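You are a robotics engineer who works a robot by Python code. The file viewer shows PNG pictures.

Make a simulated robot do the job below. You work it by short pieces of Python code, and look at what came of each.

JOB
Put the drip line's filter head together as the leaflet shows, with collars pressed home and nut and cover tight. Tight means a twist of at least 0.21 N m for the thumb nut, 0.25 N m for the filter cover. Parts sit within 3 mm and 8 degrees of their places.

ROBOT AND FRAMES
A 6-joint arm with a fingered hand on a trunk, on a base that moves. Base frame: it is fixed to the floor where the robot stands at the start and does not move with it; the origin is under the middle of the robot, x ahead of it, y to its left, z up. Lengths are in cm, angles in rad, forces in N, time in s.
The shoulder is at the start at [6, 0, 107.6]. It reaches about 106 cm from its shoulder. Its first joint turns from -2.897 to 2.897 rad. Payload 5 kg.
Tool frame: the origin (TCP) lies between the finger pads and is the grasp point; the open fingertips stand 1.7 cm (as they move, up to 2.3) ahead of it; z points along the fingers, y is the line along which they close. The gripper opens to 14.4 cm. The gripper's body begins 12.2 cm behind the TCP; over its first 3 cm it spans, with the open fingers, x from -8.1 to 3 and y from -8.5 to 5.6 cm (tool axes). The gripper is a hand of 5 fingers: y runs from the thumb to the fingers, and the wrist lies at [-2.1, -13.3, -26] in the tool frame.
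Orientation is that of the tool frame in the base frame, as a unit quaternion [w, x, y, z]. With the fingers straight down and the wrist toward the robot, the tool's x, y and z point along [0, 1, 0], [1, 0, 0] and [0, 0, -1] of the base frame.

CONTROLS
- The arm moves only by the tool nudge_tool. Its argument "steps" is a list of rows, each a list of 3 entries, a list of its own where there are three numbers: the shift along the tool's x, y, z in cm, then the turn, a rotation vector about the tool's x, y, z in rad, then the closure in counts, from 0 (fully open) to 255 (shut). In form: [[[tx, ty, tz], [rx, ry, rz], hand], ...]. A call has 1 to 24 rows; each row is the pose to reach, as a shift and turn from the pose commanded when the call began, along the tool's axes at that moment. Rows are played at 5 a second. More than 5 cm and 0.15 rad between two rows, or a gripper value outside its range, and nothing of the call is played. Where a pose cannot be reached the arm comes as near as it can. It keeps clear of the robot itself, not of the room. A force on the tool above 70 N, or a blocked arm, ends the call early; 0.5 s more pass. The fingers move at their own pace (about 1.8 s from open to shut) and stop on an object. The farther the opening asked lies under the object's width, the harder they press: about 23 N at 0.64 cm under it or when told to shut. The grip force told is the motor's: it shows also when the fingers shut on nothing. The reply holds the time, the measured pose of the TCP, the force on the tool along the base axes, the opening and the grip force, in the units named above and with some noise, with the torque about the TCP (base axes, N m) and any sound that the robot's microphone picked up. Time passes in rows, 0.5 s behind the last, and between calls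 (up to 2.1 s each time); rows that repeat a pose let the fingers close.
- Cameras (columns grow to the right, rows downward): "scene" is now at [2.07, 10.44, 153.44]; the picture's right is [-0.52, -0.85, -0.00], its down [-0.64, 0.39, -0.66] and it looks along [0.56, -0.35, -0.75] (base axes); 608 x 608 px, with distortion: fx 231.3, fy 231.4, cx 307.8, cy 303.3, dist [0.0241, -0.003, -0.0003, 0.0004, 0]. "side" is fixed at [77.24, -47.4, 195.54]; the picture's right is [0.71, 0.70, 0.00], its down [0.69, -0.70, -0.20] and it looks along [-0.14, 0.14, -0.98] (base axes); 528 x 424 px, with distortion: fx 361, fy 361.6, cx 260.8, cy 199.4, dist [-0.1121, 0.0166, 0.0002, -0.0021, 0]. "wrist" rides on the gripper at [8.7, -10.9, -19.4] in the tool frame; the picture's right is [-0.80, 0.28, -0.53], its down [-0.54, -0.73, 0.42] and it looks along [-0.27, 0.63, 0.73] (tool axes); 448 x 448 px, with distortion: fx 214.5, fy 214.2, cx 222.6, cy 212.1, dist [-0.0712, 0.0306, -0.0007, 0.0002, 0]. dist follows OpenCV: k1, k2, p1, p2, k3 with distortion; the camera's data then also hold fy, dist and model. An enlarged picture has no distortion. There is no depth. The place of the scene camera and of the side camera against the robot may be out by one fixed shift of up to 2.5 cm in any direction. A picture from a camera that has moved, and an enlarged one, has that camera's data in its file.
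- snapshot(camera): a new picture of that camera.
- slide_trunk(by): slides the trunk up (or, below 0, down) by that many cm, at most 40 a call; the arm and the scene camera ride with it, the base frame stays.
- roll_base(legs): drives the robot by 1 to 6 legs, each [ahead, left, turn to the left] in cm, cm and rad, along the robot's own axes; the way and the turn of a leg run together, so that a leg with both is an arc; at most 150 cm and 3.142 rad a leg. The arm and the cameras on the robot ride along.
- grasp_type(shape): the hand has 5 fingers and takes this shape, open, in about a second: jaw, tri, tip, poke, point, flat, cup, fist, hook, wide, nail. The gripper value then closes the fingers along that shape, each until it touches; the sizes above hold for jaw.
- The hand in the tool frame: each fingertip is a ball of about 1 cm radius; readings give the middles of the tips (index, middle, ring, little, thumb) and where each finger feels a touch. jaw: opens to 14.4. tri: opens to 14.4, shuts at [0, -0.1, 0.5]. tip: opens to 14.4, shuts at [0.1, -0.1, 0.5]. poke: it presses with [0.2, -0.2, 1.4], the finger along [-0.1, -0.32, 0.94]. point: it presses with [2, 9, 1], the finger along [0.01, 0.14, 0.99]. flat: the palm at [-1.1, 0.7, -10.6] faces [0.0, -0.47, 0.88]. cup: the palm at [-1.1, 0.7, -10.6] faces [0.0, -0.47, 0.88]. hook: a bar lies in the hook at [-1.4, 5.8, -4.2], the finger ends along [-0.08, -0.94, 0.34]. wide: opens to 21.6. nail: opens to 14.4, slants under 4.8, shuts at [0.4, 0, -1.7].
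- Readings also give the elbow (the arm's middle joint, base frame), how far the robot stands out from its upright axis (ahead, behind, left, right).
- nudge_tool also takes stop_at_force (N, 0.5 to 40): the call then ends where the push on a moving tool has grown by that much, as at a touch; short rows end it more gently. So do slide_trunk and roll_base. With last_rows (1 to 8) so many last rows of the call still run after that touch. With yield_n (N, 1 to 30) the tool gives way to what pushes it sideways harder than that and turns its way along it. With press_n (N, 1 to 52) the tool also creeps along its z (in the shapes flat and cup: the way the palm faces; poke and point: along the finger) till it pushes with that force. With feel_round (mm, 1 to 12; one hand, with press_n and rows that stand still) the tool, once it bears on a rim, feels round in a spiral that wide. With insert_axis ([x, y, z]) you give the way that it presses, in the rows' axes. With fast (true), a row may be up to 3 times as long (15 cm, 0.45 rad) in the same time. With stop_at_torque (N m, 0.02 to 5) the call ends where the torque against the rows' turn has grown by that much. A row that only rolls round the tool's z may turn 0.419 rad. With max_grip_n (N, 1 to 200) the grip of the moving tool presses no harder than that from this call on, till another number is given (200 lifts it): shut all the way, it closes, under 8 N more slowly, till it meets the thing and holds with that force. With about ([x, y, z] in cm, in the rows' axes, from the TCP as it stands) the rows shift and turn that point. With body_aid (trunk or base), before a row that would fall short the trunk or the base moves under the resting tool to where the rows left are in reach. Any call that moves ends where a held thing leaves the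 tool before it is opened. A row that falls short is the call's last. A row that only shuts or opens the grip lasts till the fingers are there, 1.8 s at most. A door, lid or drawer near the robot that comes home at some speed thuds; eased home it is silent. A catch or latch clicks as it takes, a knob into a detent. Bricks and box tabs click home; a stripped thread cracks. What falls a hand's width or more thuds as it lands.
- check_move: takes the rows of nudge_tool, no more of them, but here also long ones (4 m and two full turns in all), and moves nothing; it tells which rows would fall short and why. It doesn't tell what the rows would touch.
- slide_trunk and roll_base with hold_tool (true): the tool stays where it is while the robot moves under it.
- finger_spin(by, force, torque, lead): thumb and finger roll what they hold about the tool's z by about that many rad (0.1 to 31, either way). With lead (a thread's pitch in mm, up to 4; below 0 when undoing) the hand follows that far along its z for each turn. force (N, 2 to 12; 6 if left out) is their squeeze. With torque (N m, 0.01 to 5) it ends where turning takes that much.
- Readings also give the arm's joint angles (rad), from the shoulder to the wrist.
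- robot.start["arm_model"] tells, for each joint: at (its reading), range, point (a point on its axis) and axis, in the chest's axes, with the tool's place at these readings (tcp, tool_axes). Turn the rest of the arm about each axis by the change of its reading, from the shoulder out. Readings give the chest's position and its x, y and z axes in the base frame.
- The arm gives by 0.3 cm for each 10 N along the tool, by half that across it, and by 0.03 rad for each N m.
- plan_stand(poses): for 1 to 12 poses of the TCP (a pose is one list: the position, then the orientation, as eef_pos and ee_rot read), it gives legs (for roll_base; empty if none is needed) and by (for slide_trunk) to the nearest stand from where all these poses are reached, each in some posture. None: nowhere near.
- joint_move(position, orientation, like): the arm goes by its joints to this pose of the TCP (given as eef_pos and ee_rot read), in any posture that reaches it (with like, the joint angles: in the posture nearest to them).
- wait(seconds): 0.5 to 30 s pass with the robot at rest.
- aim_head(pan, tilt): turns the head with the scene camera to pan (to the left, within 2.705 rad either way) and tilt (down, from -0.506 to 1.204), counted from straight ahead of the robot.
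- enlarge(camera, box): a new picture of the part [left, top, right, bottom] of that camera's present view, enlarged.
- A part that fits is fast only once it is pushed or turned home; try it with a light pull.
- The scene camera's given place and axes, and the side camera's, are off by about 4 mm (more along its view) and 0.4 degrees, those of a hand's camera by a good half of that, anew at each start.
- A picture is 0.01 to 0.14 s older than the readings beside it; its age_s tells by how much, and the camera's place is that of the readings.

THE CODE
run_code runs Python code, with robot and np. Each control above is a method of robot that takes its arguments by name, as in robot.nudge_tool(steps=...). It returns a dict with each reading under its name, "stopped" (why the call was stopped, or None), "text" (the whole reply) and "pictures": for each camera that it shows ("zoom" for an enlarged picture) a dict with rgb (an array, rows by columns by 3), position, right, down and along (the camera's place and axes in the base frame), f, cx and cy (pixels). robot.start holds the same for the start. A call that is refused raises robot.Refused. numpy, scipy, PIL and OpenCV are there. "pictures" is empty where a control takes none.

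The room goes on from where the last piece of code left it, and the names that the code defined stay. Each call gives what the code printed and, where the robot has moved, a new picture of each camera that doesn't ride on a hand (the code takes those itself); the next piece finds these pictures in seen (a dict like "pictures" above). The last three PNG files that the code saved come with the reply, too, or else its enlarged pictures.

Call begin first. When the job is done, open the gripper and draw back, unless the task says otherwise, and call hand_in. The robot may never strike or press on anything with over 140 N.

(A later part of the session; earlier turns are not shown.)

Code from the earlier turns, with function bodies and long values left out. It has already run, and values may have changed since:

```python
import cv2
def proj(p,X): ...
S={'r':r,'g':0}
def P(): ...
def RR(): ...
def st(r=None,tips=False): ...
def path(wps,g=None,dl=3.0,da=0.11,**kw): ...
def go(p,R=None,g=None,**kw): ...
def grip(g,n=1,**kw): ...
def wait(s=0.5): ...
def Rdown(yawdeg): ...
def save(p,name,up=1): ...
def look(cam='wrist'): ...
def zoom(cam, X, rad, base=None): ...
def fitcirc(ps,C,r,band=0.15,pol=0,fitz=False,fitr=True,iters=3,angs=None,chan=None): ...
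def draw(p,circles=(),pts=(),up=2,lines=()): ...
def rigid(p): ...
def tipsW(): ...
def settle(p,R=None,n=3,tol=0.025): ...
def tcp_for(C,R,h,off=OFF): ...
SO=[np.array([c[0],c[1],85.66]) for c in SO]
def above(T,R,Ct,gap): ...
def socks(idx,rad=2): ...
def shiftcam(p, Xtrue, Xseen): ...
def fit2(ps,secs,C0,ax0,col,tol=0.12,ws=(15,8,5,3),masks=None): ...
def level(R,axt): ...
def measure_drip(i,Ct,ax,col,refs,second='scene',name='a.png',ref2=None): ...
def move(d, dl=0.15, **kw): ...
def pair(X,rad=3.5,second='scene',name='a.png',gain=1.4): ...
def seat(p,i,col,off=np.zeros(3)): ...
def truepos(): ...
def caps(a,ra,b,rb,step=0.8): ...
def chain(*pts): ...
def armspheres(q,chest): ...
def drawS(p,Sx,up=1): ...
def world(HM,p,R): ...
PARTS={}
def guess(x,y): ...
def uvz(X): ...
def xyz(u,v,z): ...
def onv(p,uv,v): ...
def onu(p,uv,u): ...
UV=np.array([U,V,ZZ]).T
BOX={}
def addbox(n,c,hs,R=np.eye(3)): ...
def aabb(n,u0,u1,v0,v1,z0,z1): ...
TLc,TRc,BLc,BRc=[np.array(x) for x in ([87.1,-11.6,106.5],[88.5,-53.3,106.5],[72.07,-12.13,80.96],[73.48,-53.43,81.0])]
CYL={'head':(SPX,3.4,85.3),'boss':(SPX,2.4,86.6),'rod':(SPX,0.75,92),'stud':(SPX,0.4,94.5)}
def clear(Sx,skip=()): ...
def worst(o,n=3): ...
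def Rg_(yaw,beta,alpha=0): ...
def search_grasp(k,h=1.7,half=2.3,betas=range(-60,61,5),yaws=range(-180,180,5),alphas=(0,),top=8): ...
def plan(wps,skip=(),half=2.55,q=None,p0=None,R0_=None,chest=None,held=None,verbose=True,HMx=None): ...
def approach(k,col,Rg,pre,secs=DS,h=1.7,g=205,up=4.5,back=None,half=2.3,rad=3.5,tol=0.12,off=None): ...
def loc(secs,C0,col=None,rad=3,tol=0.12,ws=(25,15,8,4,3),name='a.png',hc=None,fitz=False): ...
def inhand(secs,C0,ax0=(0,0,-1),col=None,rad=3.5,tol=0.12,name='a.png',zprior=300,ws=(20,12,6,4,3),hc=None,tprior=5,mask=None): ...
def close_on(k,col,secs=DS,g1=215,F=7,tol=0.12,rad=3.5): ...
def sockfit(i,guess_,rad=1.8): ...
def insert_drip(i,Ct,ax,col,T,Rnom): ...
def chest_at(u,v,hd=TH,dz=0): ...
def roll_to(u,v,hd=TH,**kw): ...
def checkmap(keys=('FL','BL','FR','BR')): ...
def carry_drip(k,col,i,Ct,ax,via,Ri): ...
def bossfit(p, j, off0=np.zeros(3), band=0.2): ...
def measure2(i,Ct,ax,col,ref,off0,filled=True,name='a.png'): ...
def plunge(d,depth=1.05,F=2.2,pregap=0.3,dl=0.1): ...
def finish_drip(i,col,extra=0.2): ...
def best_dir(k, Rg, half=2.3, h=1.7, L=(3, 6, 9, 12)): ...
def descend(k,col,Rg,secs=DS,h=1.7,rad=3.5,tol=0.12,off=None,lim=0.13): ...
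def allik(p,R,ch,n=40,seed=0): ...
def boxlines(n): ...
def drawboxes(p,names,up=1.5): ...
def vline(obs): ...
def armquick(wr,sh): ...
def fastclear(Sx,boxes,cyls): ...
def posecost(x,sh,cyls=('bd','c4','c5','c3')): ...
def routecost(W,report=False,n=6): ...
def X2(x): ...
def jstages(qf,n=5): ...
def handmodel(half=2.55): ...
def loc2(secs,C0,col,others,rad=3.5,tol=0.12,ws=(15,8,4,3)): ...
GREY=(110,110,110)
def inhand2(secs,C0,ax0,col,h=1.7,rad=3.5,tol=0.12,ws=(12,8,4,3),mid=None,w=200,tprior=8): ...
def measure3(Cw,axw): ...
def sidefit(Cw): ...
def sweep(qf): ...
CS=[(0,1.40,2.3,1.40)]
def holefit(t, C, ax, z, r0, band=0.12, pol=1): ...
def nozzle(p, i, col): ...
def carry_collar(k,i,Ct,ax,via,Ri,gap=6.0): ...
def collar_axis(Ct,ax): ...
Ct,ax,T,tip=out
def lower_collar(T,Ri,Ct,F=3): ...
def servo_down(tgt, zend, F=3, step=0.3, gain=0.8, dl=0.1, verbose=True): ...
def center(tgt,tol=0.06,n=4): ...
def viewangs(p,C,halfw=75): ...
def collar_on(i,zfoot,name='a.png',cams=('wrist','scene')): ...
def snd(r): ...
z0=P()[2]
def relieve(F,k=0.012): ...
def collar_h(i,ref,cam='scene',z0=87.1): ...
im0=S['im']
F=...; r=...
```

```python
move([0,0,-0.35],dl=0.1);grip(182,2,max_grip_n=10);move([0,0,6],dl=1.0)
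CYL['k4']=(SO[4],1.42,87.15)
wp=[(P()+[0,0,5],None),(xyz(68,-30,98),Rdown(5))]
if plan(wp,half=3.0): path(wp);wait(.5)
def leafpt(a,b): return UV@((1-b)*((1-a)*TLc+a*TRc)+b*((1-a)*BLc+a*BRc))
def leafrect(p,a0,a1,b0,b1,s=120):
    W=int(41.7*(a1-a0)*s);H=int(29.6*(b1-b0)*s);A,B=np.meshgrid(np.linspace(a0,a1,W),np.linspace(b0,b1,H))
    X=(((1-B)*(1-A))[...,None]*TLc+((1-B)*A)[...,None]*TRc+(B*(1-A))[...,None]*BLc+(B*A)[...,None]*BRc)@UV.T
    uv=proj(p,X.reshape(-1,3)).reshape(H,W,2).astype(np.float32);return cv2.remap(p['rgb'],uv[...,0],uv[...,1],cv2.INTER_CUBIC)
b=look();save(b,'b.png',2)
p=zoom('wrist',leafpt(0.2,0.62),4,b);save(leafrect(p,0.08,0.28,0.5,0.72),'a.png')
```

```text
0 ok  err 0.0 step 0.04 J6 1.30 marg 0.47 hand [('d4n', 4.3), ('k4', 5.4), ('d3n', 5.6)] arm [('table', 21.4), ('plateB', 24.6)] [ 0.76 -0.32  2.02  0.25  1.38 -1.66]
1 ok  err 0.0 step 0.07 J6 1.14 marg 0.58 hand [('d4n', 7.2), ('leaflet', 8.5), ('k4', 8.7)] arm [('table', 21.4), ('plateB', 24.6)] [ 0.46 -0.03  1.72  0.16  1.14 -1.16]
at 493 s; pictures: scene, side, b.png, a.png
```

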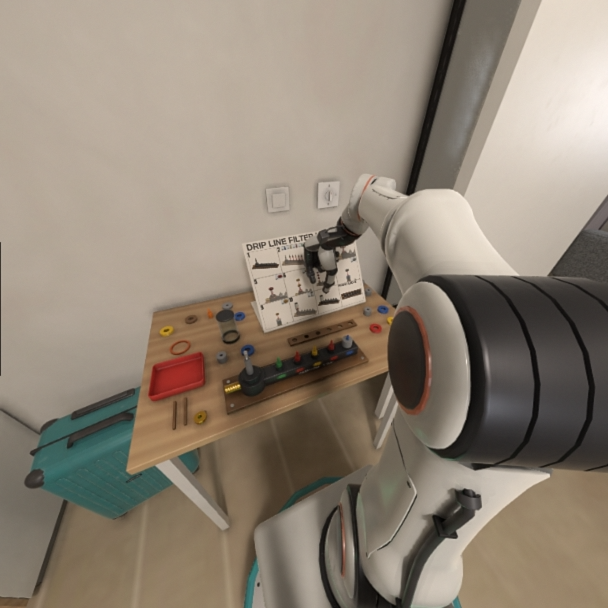

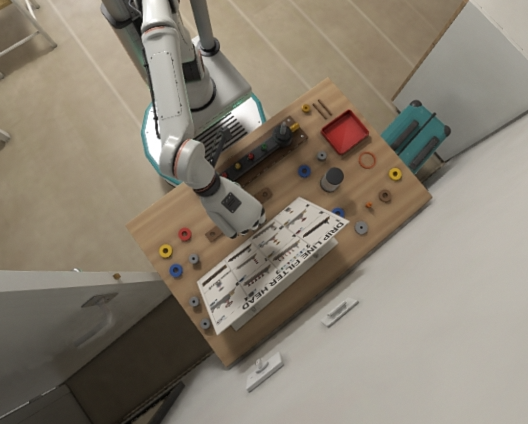

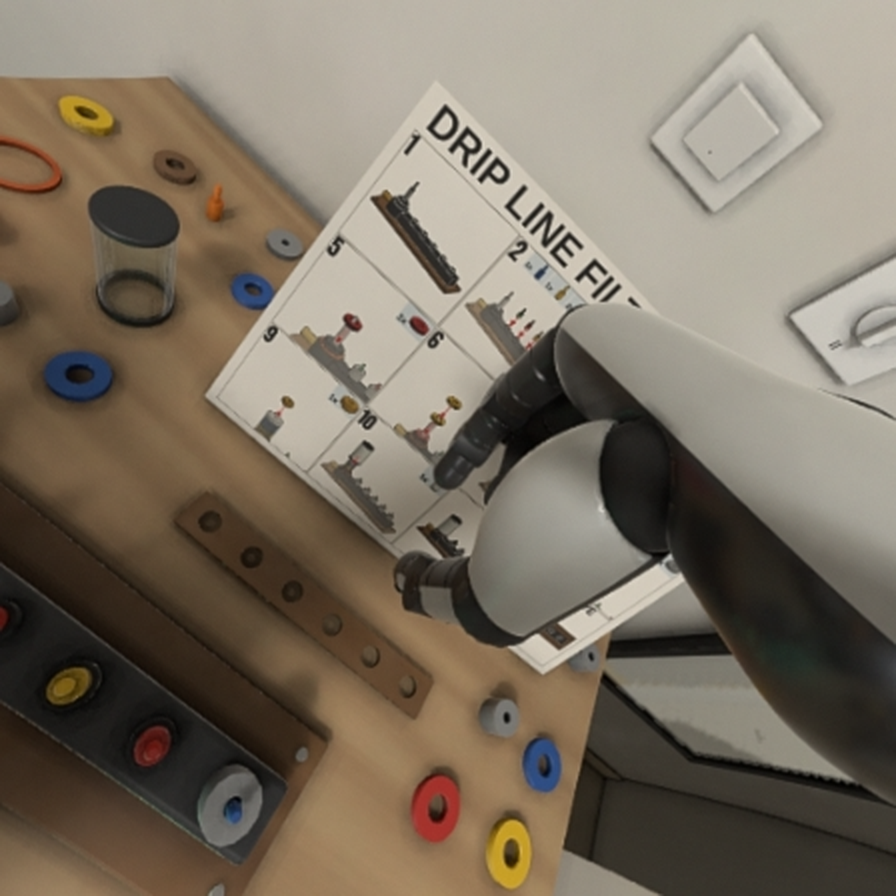

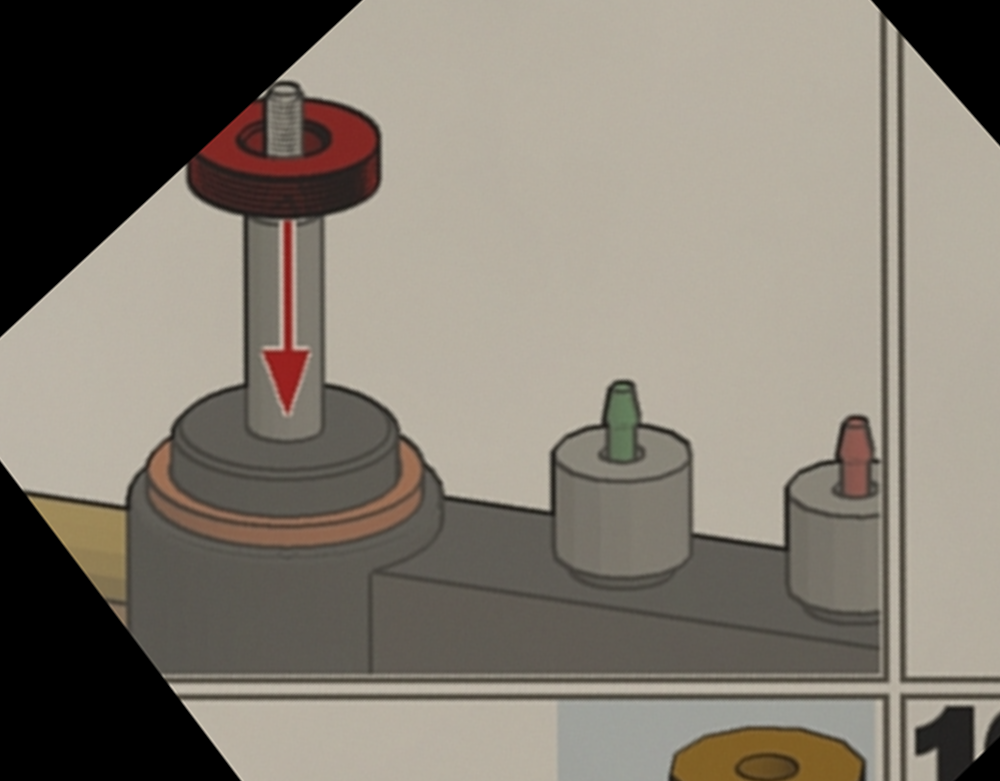

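```python
def pick_collar(k,Rg,pre,g=184,half=2.95,up=4.0,back=None):
    ok=approach(k,GREY,Rg,pre,secs=CS,h=1.45,g=g,up=up,half=half,tol=0.05,back=back,off=np.array([0.03,0.03,0.5]))
    if not ok: print('approach failed');return None
    im0=S['im'];Ct,ax=close_on(k,GREY,secs=CS,g1=193,F=10,tol=0.05);save(np.hstack([im0,S['im']]),'b.png',0.7)
    if S['r']['grasp_force']>4 and S['r']['gripper_width']>1.8:
        move([0,0,2.5],dl=0.7);return Ct,ax
    print('no hold')
Rg=Rdown(20);tg=tcp_for(PARTS['c3'],Rg,1.45)
got=pick_collar('c3',Rg,[(tg+xyz(-3,0,12),Rg)])
if got:
    Ri=Rdown(12);out=carry_collar('c3',3,*got,[(P()+xyz(-2,0,12),None)],Ri)
```

```text
loc [ 60.131 -58.639  80.02 ] (0.55, [143], 0.81)
loc [ 60.173 -58.486  80.02 ] (0.83, [155], 0.65)
  offset in tool [-0.003 -0.037  0.11 ]
t 505.9 p [60.19, -58.51, 82.08] q [-0.001, 0.572, 0.82, 0.0] F [0.32, -0.02, 0.09] T [0.02, 0.02, 0.0] w 2.37 gf 10.0 stop None
    {'touch': [[0.07, 1.28, 0.51], None, None, None, [-0.12, -1.44, 0.43]], "joints allow a turn about the tool's z of": [0.873, -0.873]}
    tips [[0.16, 2.05, 0.57], [-1.22, -0.43, -8.21], [-3.55, -0.8, -9.19], [-5.16, -0.81, -9.98], [0.02, -2.32, 0.35]] J [0.81, 0.463, 0.0, 1.484, 0.337, 1.307, -1.955]
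inhand C [ 0.075 -0.047  2.06 ] ax [-0.036  0.058 -0.998] tilt deg 4.0 (0.56, [112], 0.75)
t 513.1 p [49.13, -33.93, 93.52] q [0.002, 0.628, 0.778, -0.002] F [-0.14, -0.14, 0.17] T [-0.04, -0.02, 0.02] w 2.37 gf 10.2 stop None
    {'touch': [[0.27, 1.3, 0.51], None, None, None, [-0.01, -1.36, 0.38]]}
    tips [[0.16, 2.05, 0.57], [-1.31, -0.26, -8.33], [-3.48, -0.64, -9.28], [-5.38, -0.72, -9.95], [0.26, -2.33, 0.36]] J [0.616, -0.387, 0.0, 2.155, 0.262, 1.234, -1.522]
inhand C [ 0.154 -0.077  2.054] ax [-0.048  0.074 -0.996] tilt deg 4.9 (0.51, [113], 0.82)
  hole [ 0.104  0.008 -0.246] 0.471 vs outline [ 0.045  0.094 -0.237]
  boss off [-0.051  0.087] 0.012 nozzle tip off [ 0.179 -0.033] (0.88, [115], 0.69)
at 513 s; pictures: scene, side, b.png, a.png
```

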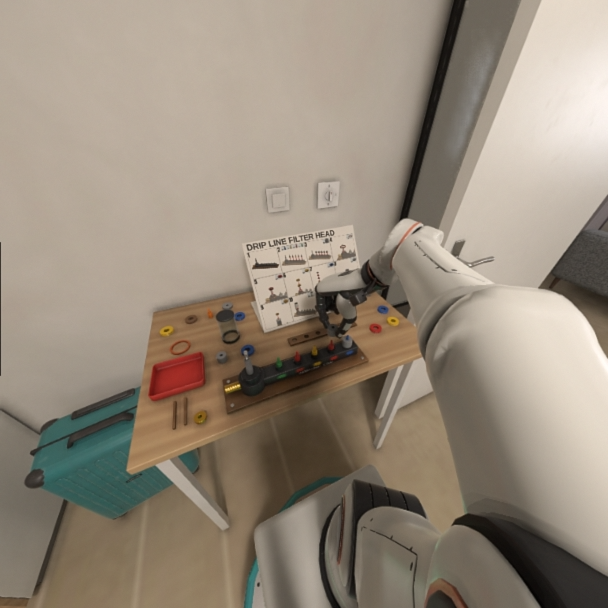

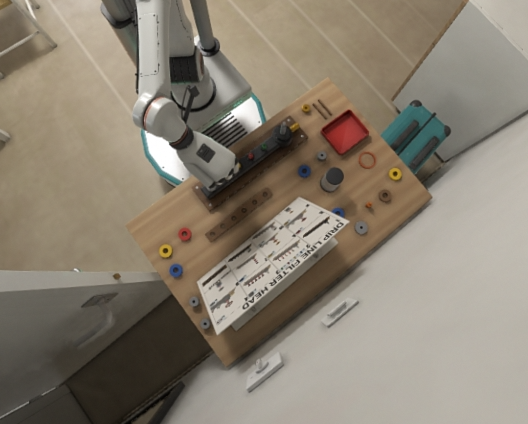

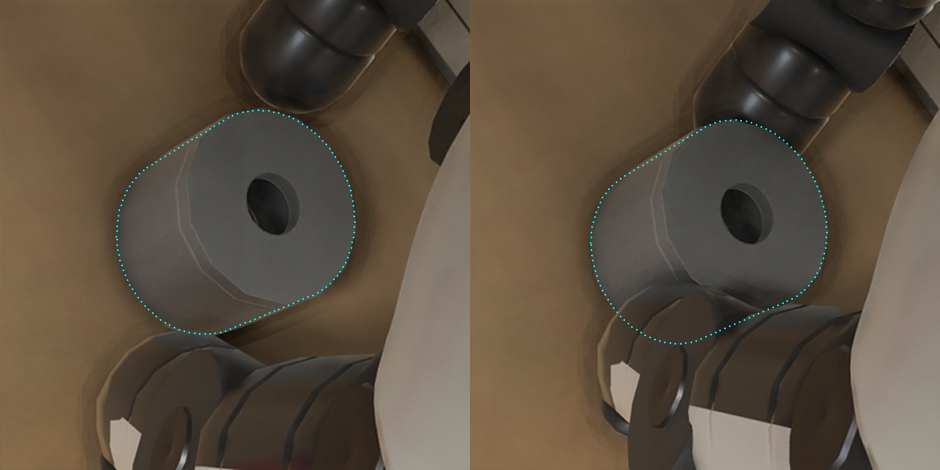

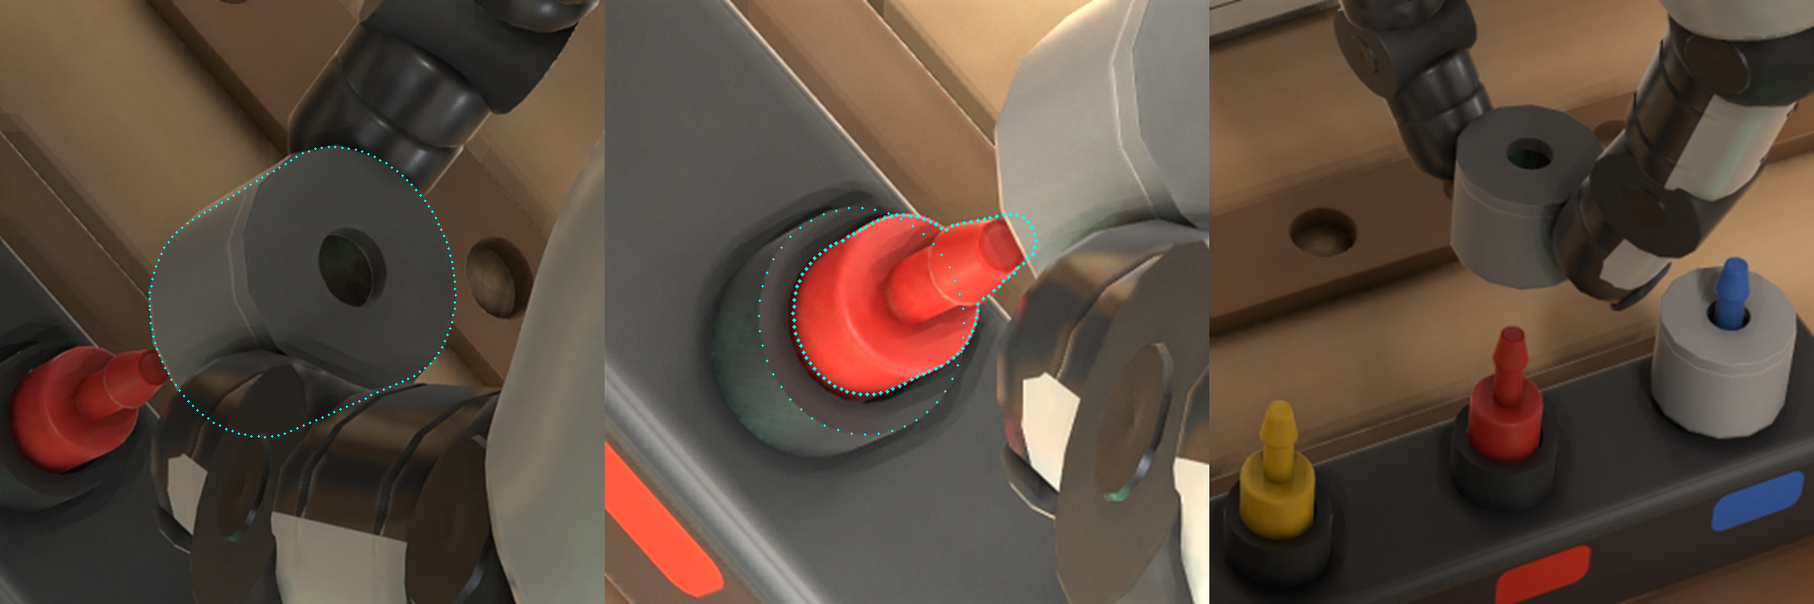

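```python
def thread_collar(i,out,Ri):
    Ct,ax,T,tip=out;Ct,ax=collar_axis(Ct,ax);Ri=level(Ri,ax)
    aim=T+np.r_[np.clip((tip-T)[:2]*0.4,-0.1,0.1),0]
    tg=above(aim,Ri,Ct,3.4);go(tg,Ri,dl=0.7);tg=above(aim,RR(),Ct,0)
    s_=servo_down(tg,tg[2]+0.3,F=3,step=0.8,dl=0.2,verbose=False);wait(.5);gap=P()[2]-tg[2];print('gap',round(gap,2),s_)
    if gap>0.6: pair(T+[0,0,2]);return None
    for it in range(3):
        o=collar_on(i,85.66+P()[2]-tg[2]);d=-(0.65*o[0]+0.35*o[1])
        if np.linalg.norm(d)>0.5: print('odd');return None
        tgt=np.r_[P()[:2]+d,tg[2]]
        if np.linalg.norm(d)>0.04: print('  centre',center(tgt,tol=0.05))
        s_=servo_down(tgt,tgt[2]-1.2,F=3.5,step=0.3);wait(.5);foot=P()[2]-tgt[2];print('foot',round(foot,2))
        if foot<-0.5: break
        move([0,0,0.25],dl=0.2);wait(.5)
    st();return foot
foot=thread_collar(3,out,Ri)
```

```text
gap 0.24 None
wrist boss off [0.083 0.042] 0.024 foot-boss [0.032 0.098] 0.007 top-boss [0.058 0.071] 0.022
scene boss off [0.009 0.078] 0.036 foot-boss [ 0.036 -0.034] 0.011 top-boss [ 0.06  -0.059] 0.027
  centre [0.034 0.022]
   z 87.76 xy [0.08 0.01] F [-0.4, 0.5, 0.1] 
   z 87.73 xy [0.09 0.03] F [0.9, -1.6, 1.2] STOP
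foot 0.01
wrist boss off [-0.075 -0.091] 0.017 foot-boss [0.168 0.116] 0.008 top-boss [0.196 0.087] 0.023
scene boss off [ 0.05  -0.149] 0.021 foot-boss [0.119 0.199] 0.009 top-boss [0.133 0.18 ] 0.027
  centre [-0.079  0.055]
   z 87.80 xy [-0.02 -0.08] F [0.0, 0.4, -0.3] 
   z 87.38 xy [-0.07  0.05] F [0.2, -0.9, 0.0] 
   z 87.01 xy [0.21 0.11] F [-1.6, -0.4, 0.4] 
   z 86.80 xy [0.04 0.12] F [0.2, 1.7, 2.5] STOP
foot -0.92
t 533.2 p [49.15, -34.07, 86.8] q [0.014, 0.631, 0.776, 0.009] F [0.75, 2.41, 2.07] T [0.0, 0.02, 0.01] w 2.39 gf 10.2 stop None
    {'touch': [[0.17, 1.41, 0.53], None, None, None, [-0.06, -1.35, 0.44]]}
at 533 s; pictures: scene, side, a.png
```

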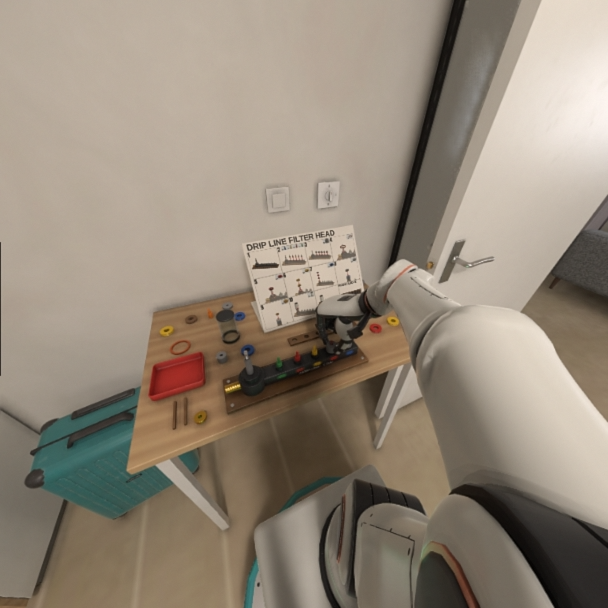

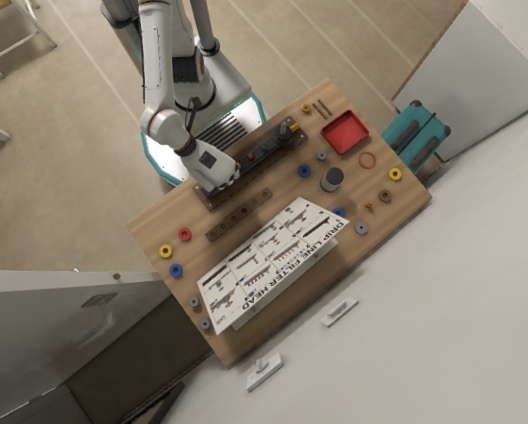

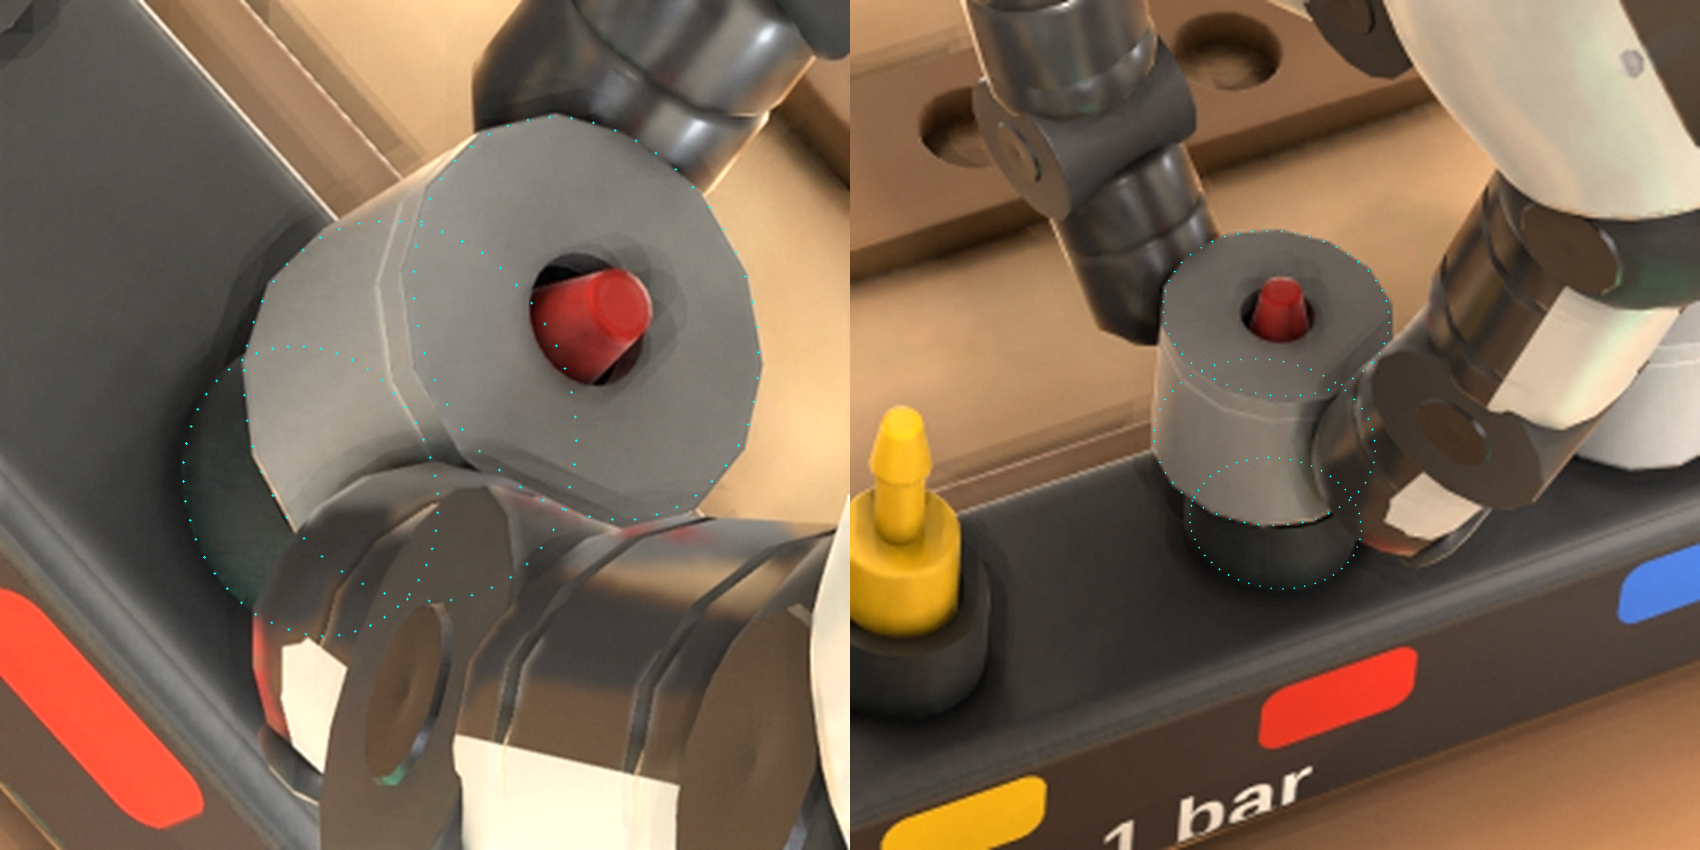

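```python
def press_collar(i,ref=None,Fmax=20):
    grip(255,3,max_grip_n=22);z0=P()[2];F=np.array(wait(.5)['mean force']);log=[]
    for it in range(12):
        stp=-0.25 if F[2]<Fmax-7 else -0.12
        r=move(relieve(F)+[0,0,stp],dl=0.08,stop_at_force=15);F=np.array(wait(.5)['mean force']);log.append((round(P()[2]-z0,2),F.round(0).tolist()))
        if F[2]>Fmax: break
    print('press',log);log=[]
    for it in range(14):
        stp=0.4 if F[2]>10 else 0.2 if F[2]>1 else 0.1
        r=move(relieve(F)+[0,0,stp],dl=0.1);F=np.array(wait(.5)['mean force']);log.append((round(P()[2]-z0,2),round(F[2],1)))
        if F[2]<-4 or P()[2]-z0>0.35: break
    print('pull',log);fast=F[2]<-4
    if not fast: return False
    move([0,0,-0.25],dl=0.1);grip(182,2,max_grip_n=10);move([0,0,6],dl=1.0);wait(.5)
    CYL['k%d'%i]=(SO[i],1.42,87.15)
    if ref is not None: collar_h(i,ref);save(S['im'],'a.png')
    return True
print(press_collar(3,2))
```

```text
press [(np.float64(-0.02), [-2.0, 2.0, 6.0]), (np.float64(0.05), [0.0, 3.0, 10.0]), (np.float64(0.02), [1.0, 1.0, 14.0]), (np.float64(0.06), [-2.0, 2.0, 18.0]), (np.float64(0.05), [-3.0, 2.0, 21.0])]
pull [(np.float64(0.12), np.float64(11.8)), (np.float64(0.16), np.float64(4.2)), (np.float64(0.14), np.float64(1.4)), (np.float64(0.18), np.float64(-5.1))]
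scene collar top z 87.13 lateral 0.03 0.022 0.032
True
at 552 s; pictures: scene, side, a.png
```

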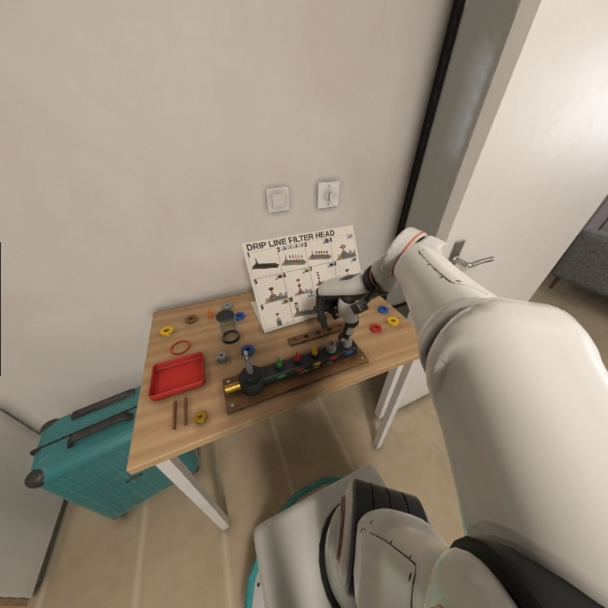

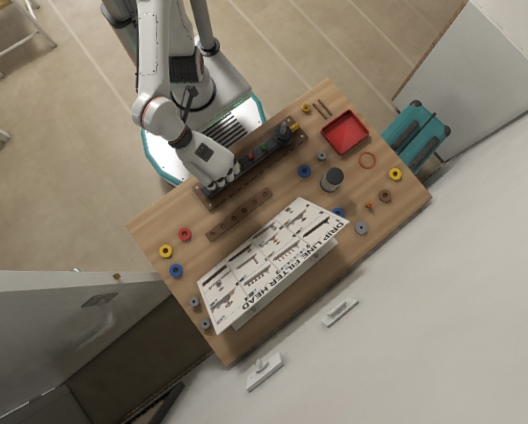

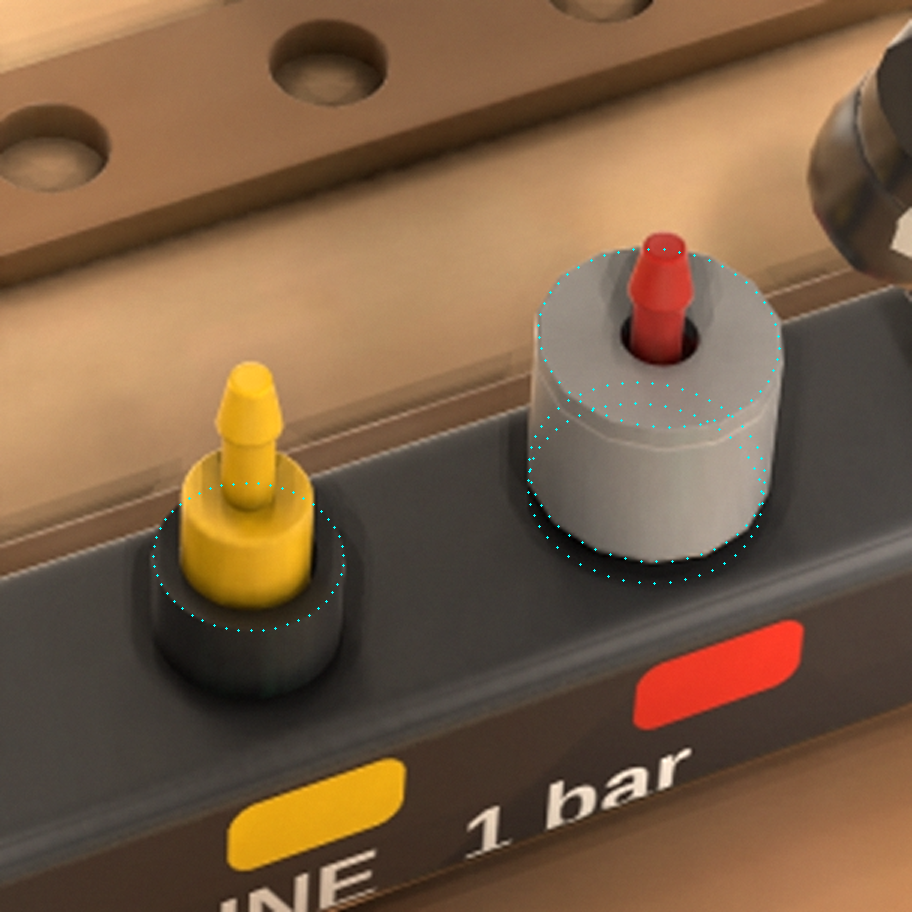

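```python
import inspect
st()
print(PARTS)
```

```text
t 552.0 p [49.09, -34.16, 92.79] q [0.014, 0.631, 0.776, 0.009] F [0.01, 0.15, 0.45] T [-0.02, 0.01, -0.01] w 4.24 gf 0.1 stop None
{'redA': array([97.415,  5.6  , 80.02 ]), 'redB': array([ 93.525, -23.264,  80.02 ]), 'yd': array([82.134, -8.907, 80.02 ]), 'orange': array([87.715, -7.454, 80.02 ]), 'bd': array([ 89.214, -65.851,  80.02 ]), 'y1': array([87.328,  6.991, 80.02 ]), 'b1': array([ 65.183, -13.74 ,  80.02 ]), 'b2': array([ 82.472, -16.461,  80.02 ]), 'plate': array([ 90.902, -14.345,  80.02 ]), 'oring': array([77.466,  4.107, 80.02 ]), 'c1': array([65.8 , -6.3 , 80.02]), 'c2': array([ 41.55 , -60.573,  80.02 ]), 'c3': array([ 60.173, -58.486,  80.02 ]), 'c4': array([ 69.578, -67.625,  80.02 ]), 'c5': array([ 76.664, -69.774,  80.02 ]), 'b3': array([ 58.69, -65.1 ,  80.02]), 'y2': array([ 51.98, -63.27,  80.02]), 'rd': array([ 52.42, -55.23,  80.02]), 'brown': array([89.51, -1.25, 80.02]), 'cover': array([ 73.79, -11.03,  80.02]), 'nut': array([50.45,  2.54, 80.02])}
at 552 s; pictures: none, as the robot has not moved
```

```python
p=look('scene');q_=look('side')
save(np.hstack([cv2.resize(p['rgb'],(848,848)),cv2.resize(q_['rgb'],(1056,848))]),'a.png')
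for k in ['c4','c5']:
    res=search_grasp(k,h=1.45,half=2.95,betas=[0],yaws=range(-90,91,10))
    print(k,[(y,round(c,1)) for c,y,b,a,w in res])
print(CYL.keys(),BOX.keys())
```

```text
c4 [(-90, np.float64(-2.1)), (-80, np.float64(-1.9)), (-70, np.float64(-1.4)), (-60, np.float64(-1.0)), (-50, np.float64(-0.4)), (-40, np.float64(0.3)), (-30, np.float64(1.0)), (-20, np.float64(1.2)), (-10, np.float64(0.6)), (0, np.float64(-1.6)), (10, np.float64(-3.3)), (20, np.float64(-3.5)), (30, np.float64(-2.3)), (40, np.float64(-3.5)), (50, np.float64(-3.5)), (60, np.float64(-2.0)), (70, np.float64(-1.7)), (80, np.float64(-1.7)), (90, np.float64(-1.7))]
c5 [(-90, np.float64(-2.7)), (-80, np.float64(-2.0)), (-70, np.float64(-2.3)), (-60, np.float64(-1.5)), (-50, np.float64(0.3)), (-40, np.float64(0.8)), (-30, np.float64(1.1)), (-20, np.float64(0.8)), (-10, np.float64(0.8)), (0, np.float64(1.0)), (10, np.float64(0.6)), (20, np.float64(-0.4)), (30, np.float64(-0.3)), (40, np.float64(0.9)), (50, np.float64(2.4)), (60, np.float64(2.1)), (70, np.float64(1.8)), (80, np.float64(1.4)), (90, np.float64(0.9))]
dict_keys(['head', 'boss', 'rod', 'stud', 'so0', 'so1', 'so2', 'so3', 'so4', 'orange', 'y1', 'b1', 'b2', 'plate', 'oring', 'c1', 'c4', 'c5', 'b3', 'y2', 'rd', 'brown', 'cover', 'nut', 'd0', 'd0n', 'd2', 'd2n', 'd1', 'd1n', 'd3', 'd3n', 'd4', 'd4n', 'k4', 'k3']) dict_keys(['table', 'wall', 'sw1', 'sw2', 'knob', 'strip', 'door', 'handle', 'leaflet', 'foot', 'gus1', 'gus2', 'gus1b', 'gus2b', 'plateB', 'bar', 'rack', 'tray', 'latch'])
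at 552 s; pictures: a.png
```

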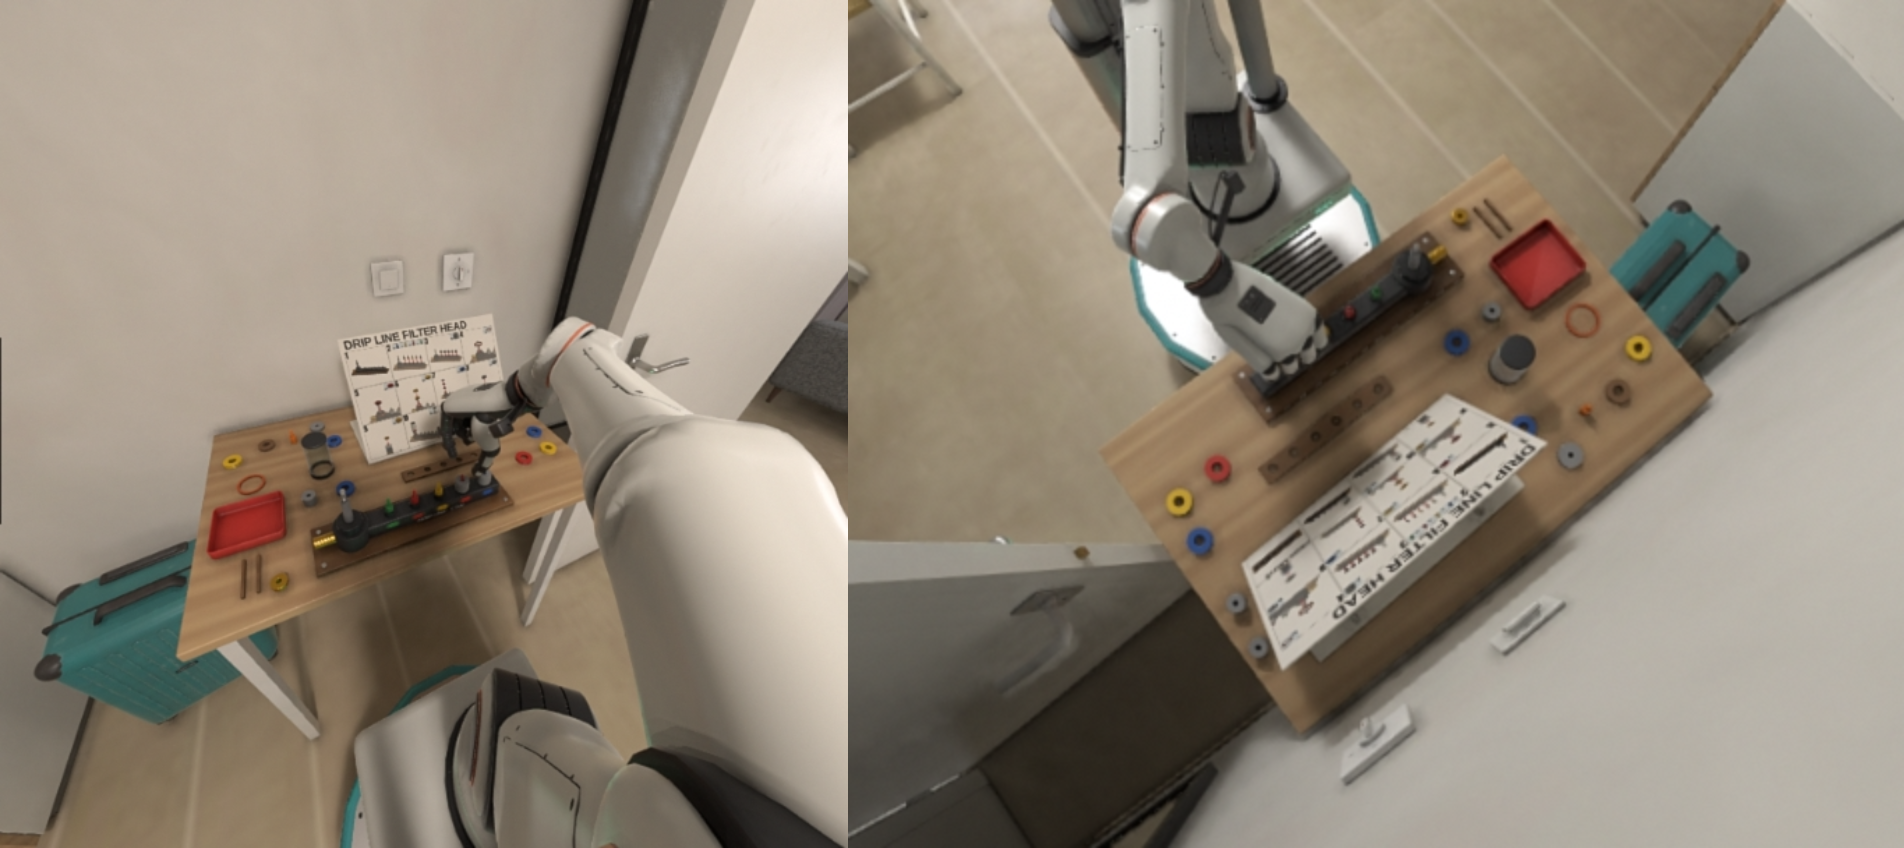

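```python
k='c4';Rg=Rdown(-22);tg=tcp_for(PARTS[k],Rg,1.45)
pre=[(P()+[0,0,6],RR()),(tg+xyz(-14,6,16),Rg),(tg+xyz(-3,0,12),Rg)]
plan(pre+[(tg+[0,0,4],Rg),(tg,Rg)],skip=(k,),half=2.95)
```

```text
0 ok  err 0.0 step 0.05 J6 1.25 marg 0.41 hand [('d3n', 5.1), ('d4n', 6.1), ('k3', 6.2)] arm [('table', 21.4), ('plateB', 24.6)] [ 0.64 -0.41  2.06  0.22  1.35 -1.52]
1 ok  err 0.0 step 0.05 J6 1.09 marg 0.53 hand [('latch', 6.3), ('door', 6.5), ('d4n', 8.3)] arm [('door', 11.6), ('handle', 20.9)] [ 0.8   0.12  1.55  0.1   1.09 -0.99]
2 ok  err 0.0 step 0.07 J6 1.08 marg 1.06 hand [('door', 4.2), ('leaflet', 4.5), ('latch', 6.0)] arm [('door', 3.3), ('handle', 13.7)] [ 0.74  0.5   1.14  0.05  1.11 -0.91]
3 ok  err 0.0 step 0.04 J6 0.93 marg 1.12 hand [('leaflet', 2.4), ('c5', 3.2), ('door', 5.0)] arm [('door', 3.3), ('latch', 7.2)] [ 0.71  0.59  1.2   0.13  0.93 -0.88]
4 ok  err 0.0 step 0.05 J6 0.83 marg 1.20 hand [('c5', 1.2), ('leaflet', 1.6), ('table', 2.1)] arm [('door', 3.3), ('latch', 4.5)] [ 0.71  0.61  1.27  0.19  0.83 -0.9 ]
at 552 s; pictures: none, as the robot has not moved
```

```python
got=pick_collar(k,Rg,pre)
```

```text
loc [ 69.682 -67.628  80.02 ] (1.03, [133], 0.67)
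loc [ 69.594 -67.565  80.02 ] (0.95, [106], 0.64)
  offset in tool [-0.014 -0.086 -0.04 ]
t 577.0 p [69.63, -67.5, 81.91] q [0.001, 0.83, 0.558, -0.001] F [-0.11, 0.01, 0.19] T [0.02, -0.01, 0.02] w 1.96 gf 10.3 stop None
    {'touch': [[0.22, 1.33, 0.59], None, None, None, [-0.17, -1.49, 0.4]], "joints allow a turn about the tool's z of": [1.92, -0.873]}
    tips [[0.08, 2.02, 0.64], [-1.28, -0.52, -8.18], [-3.61, -0.89, -9.22], [-5.22, -0.77, -9.93], [0.04, -2.26, 0.39]] J [0.698, 0.592, 0.0, 1.29, 0.195, 0.813, -0.892]
inhand C [ 0.089 -0.097  1.909] ax [-0.023  0.028 -0.999] tilt deg 2.0 (0.5, [108], 0.96)
at 578 s; pictures: scene, side, a.png, b.png
```

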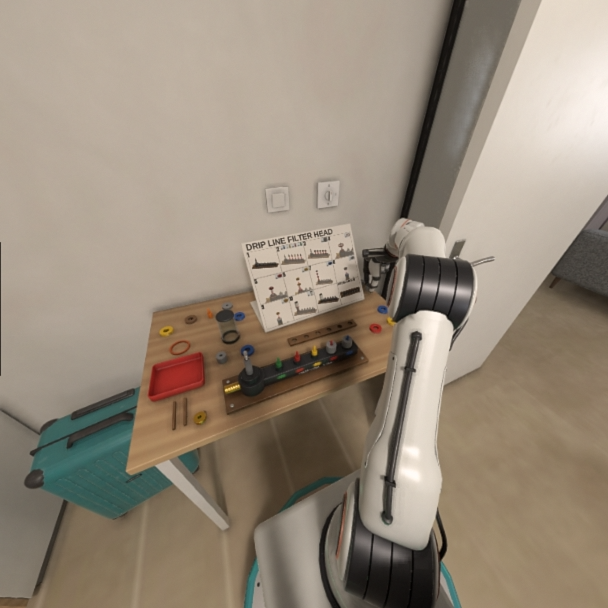

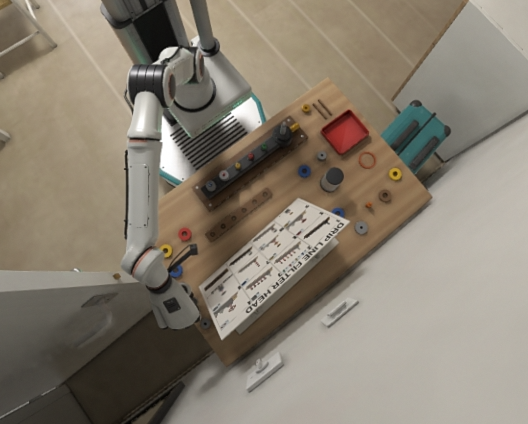

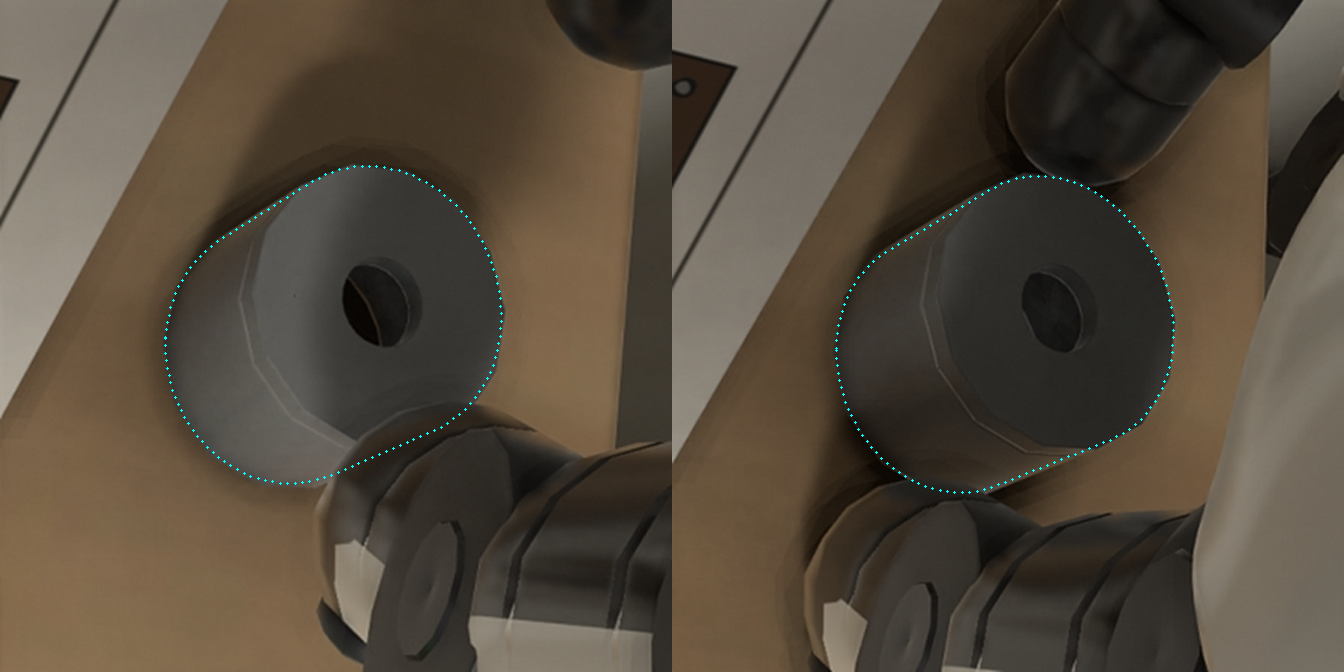

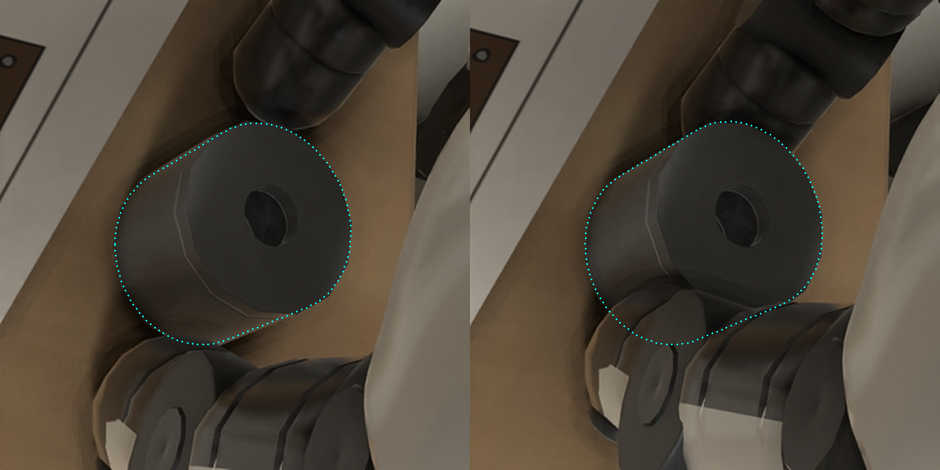

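```python
Ri=Rdown(12)
via=[(tg+[0,0,5],Rg),(tg+xyz(-3,0,12),Rg),(tg+xyz(-14,6,17),Rg)]
out=carry_collar(k,2,*got,via,Ri=Ri)
```

```text
t 586.8 p [50.06, -29.06, 93.53] q [0.001, 0.629, 0.777, -0.001] F [-0.14, -0.2, 0.03] T [0.05, 0.03, 0.01] w 2.15 gf 10.0 stop None
    {'touch': [[0.06, 1.37, 0.61], None, None, None, [-0.12, -1.46, 0.49]]}
    tips [[0.08, 2.02, 0.64], [-1.14, -0.29, -8.32], [-3.61, -0.58, -9.25], [-5.18, -0.77, -10.07], [0.04, -2.26, 0.39]] J [0.468, -0.463, 0.0, 2.21, 0.229, 1.161, -1.335]
inhand C [ 0.072 -0.098  1.909] ax [-0.034  0.057 -0.998] tilt deg 3.7 (0.52, [113], 0.81)
  hole [ 0.032 -0.054 -0.392] 0.463 vs outline [-0.007  0.033 -0.386]
  boss off [ 0.06  -0.094] 0.013 nozzle tip off [0.035 0.025] (0.56, [96], 0.76)
at 587 s; pictures: scene, side, a.png
```

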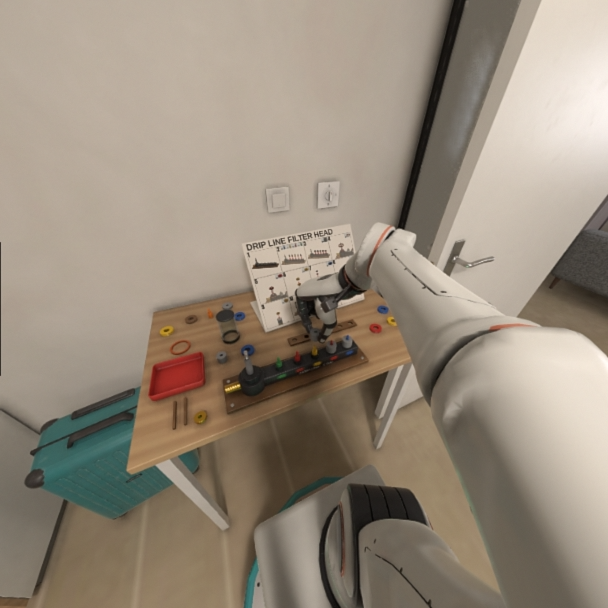

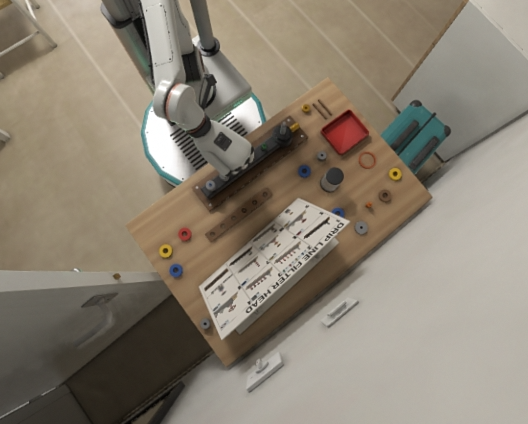

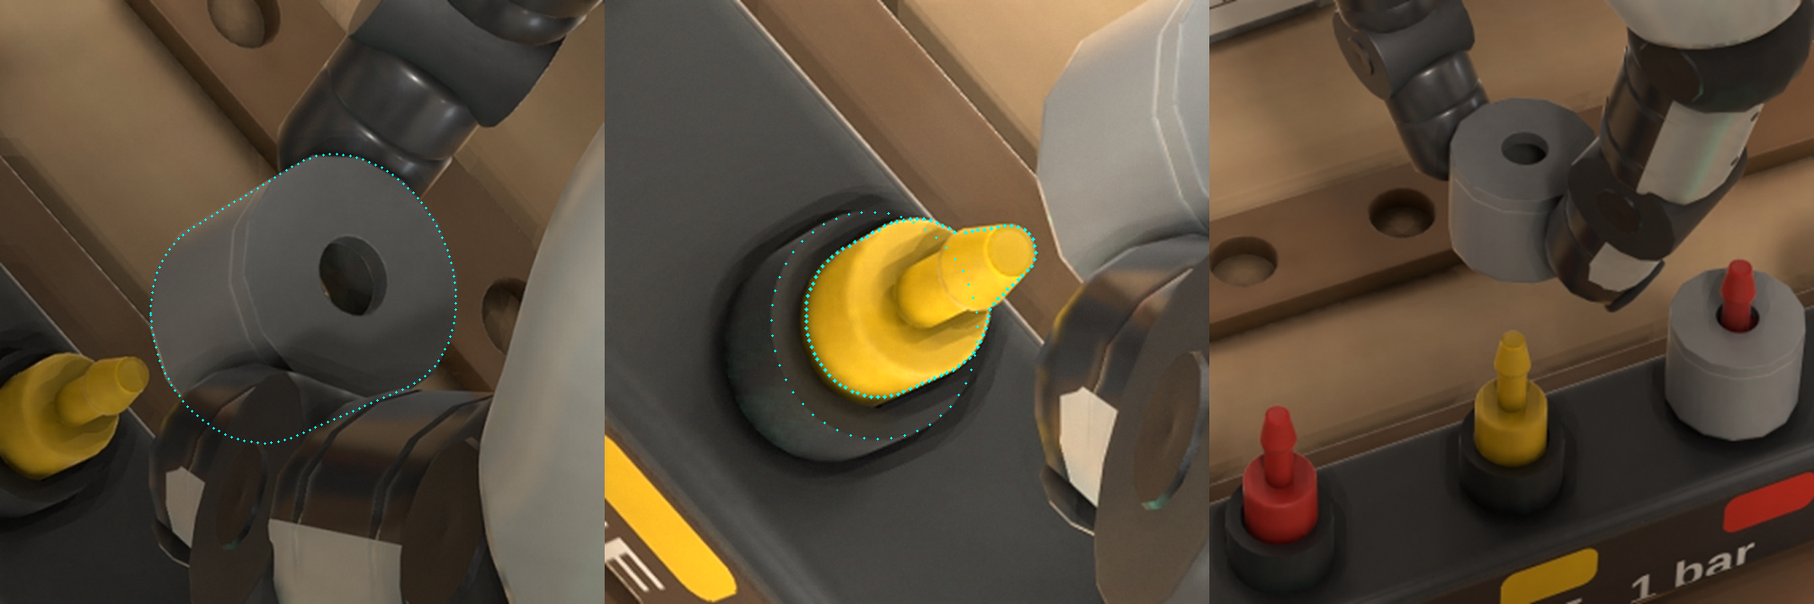

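```python
foot=thread_collar(2,out,Ri)
```

```text
gap 0.2 None
wrist boss off [-0.056 -0.009] 0.027 foot-boss [0.241 0.053] 0.009 top-boss [0.267 0.017] 0.016
scene boss off [ 0.032 -0.173] 0.022 foot-boss [0.202 0.11 ] 0.011 top-boss [0.227 0.092] 0.026
  centre [ 0.098 -0.007]
   z 87.56 xy [-0.02 -0.02] F [-0.1, 0.1, 0.5] 
   z 87.26 xy [0.04 0.06] F [-0.1, -0.2, 0.3] 
   z 86.94 xy [-0.05  0.04] F [0.5, -0.5, -0.5] 
   z 86.81 xy [ 0.06 -0.01] F [1.5, 0.9, 2.1] STOP
foot -0.76
t 602.1 p [49.9, -28.93, 86.81] q [0.01, 0.628, 0.778, 0.005] F [2.08, 0.84, 2.9] T [0.01, 0.0, -0.01] w 2.06 gf 10.2 stop None
    {'touch': [[0.24, 1.35, 0.63], None, None, None, [-0.04, -1.46, 0.37]]}
at 602 s; pictures: scene, side, a.png
```

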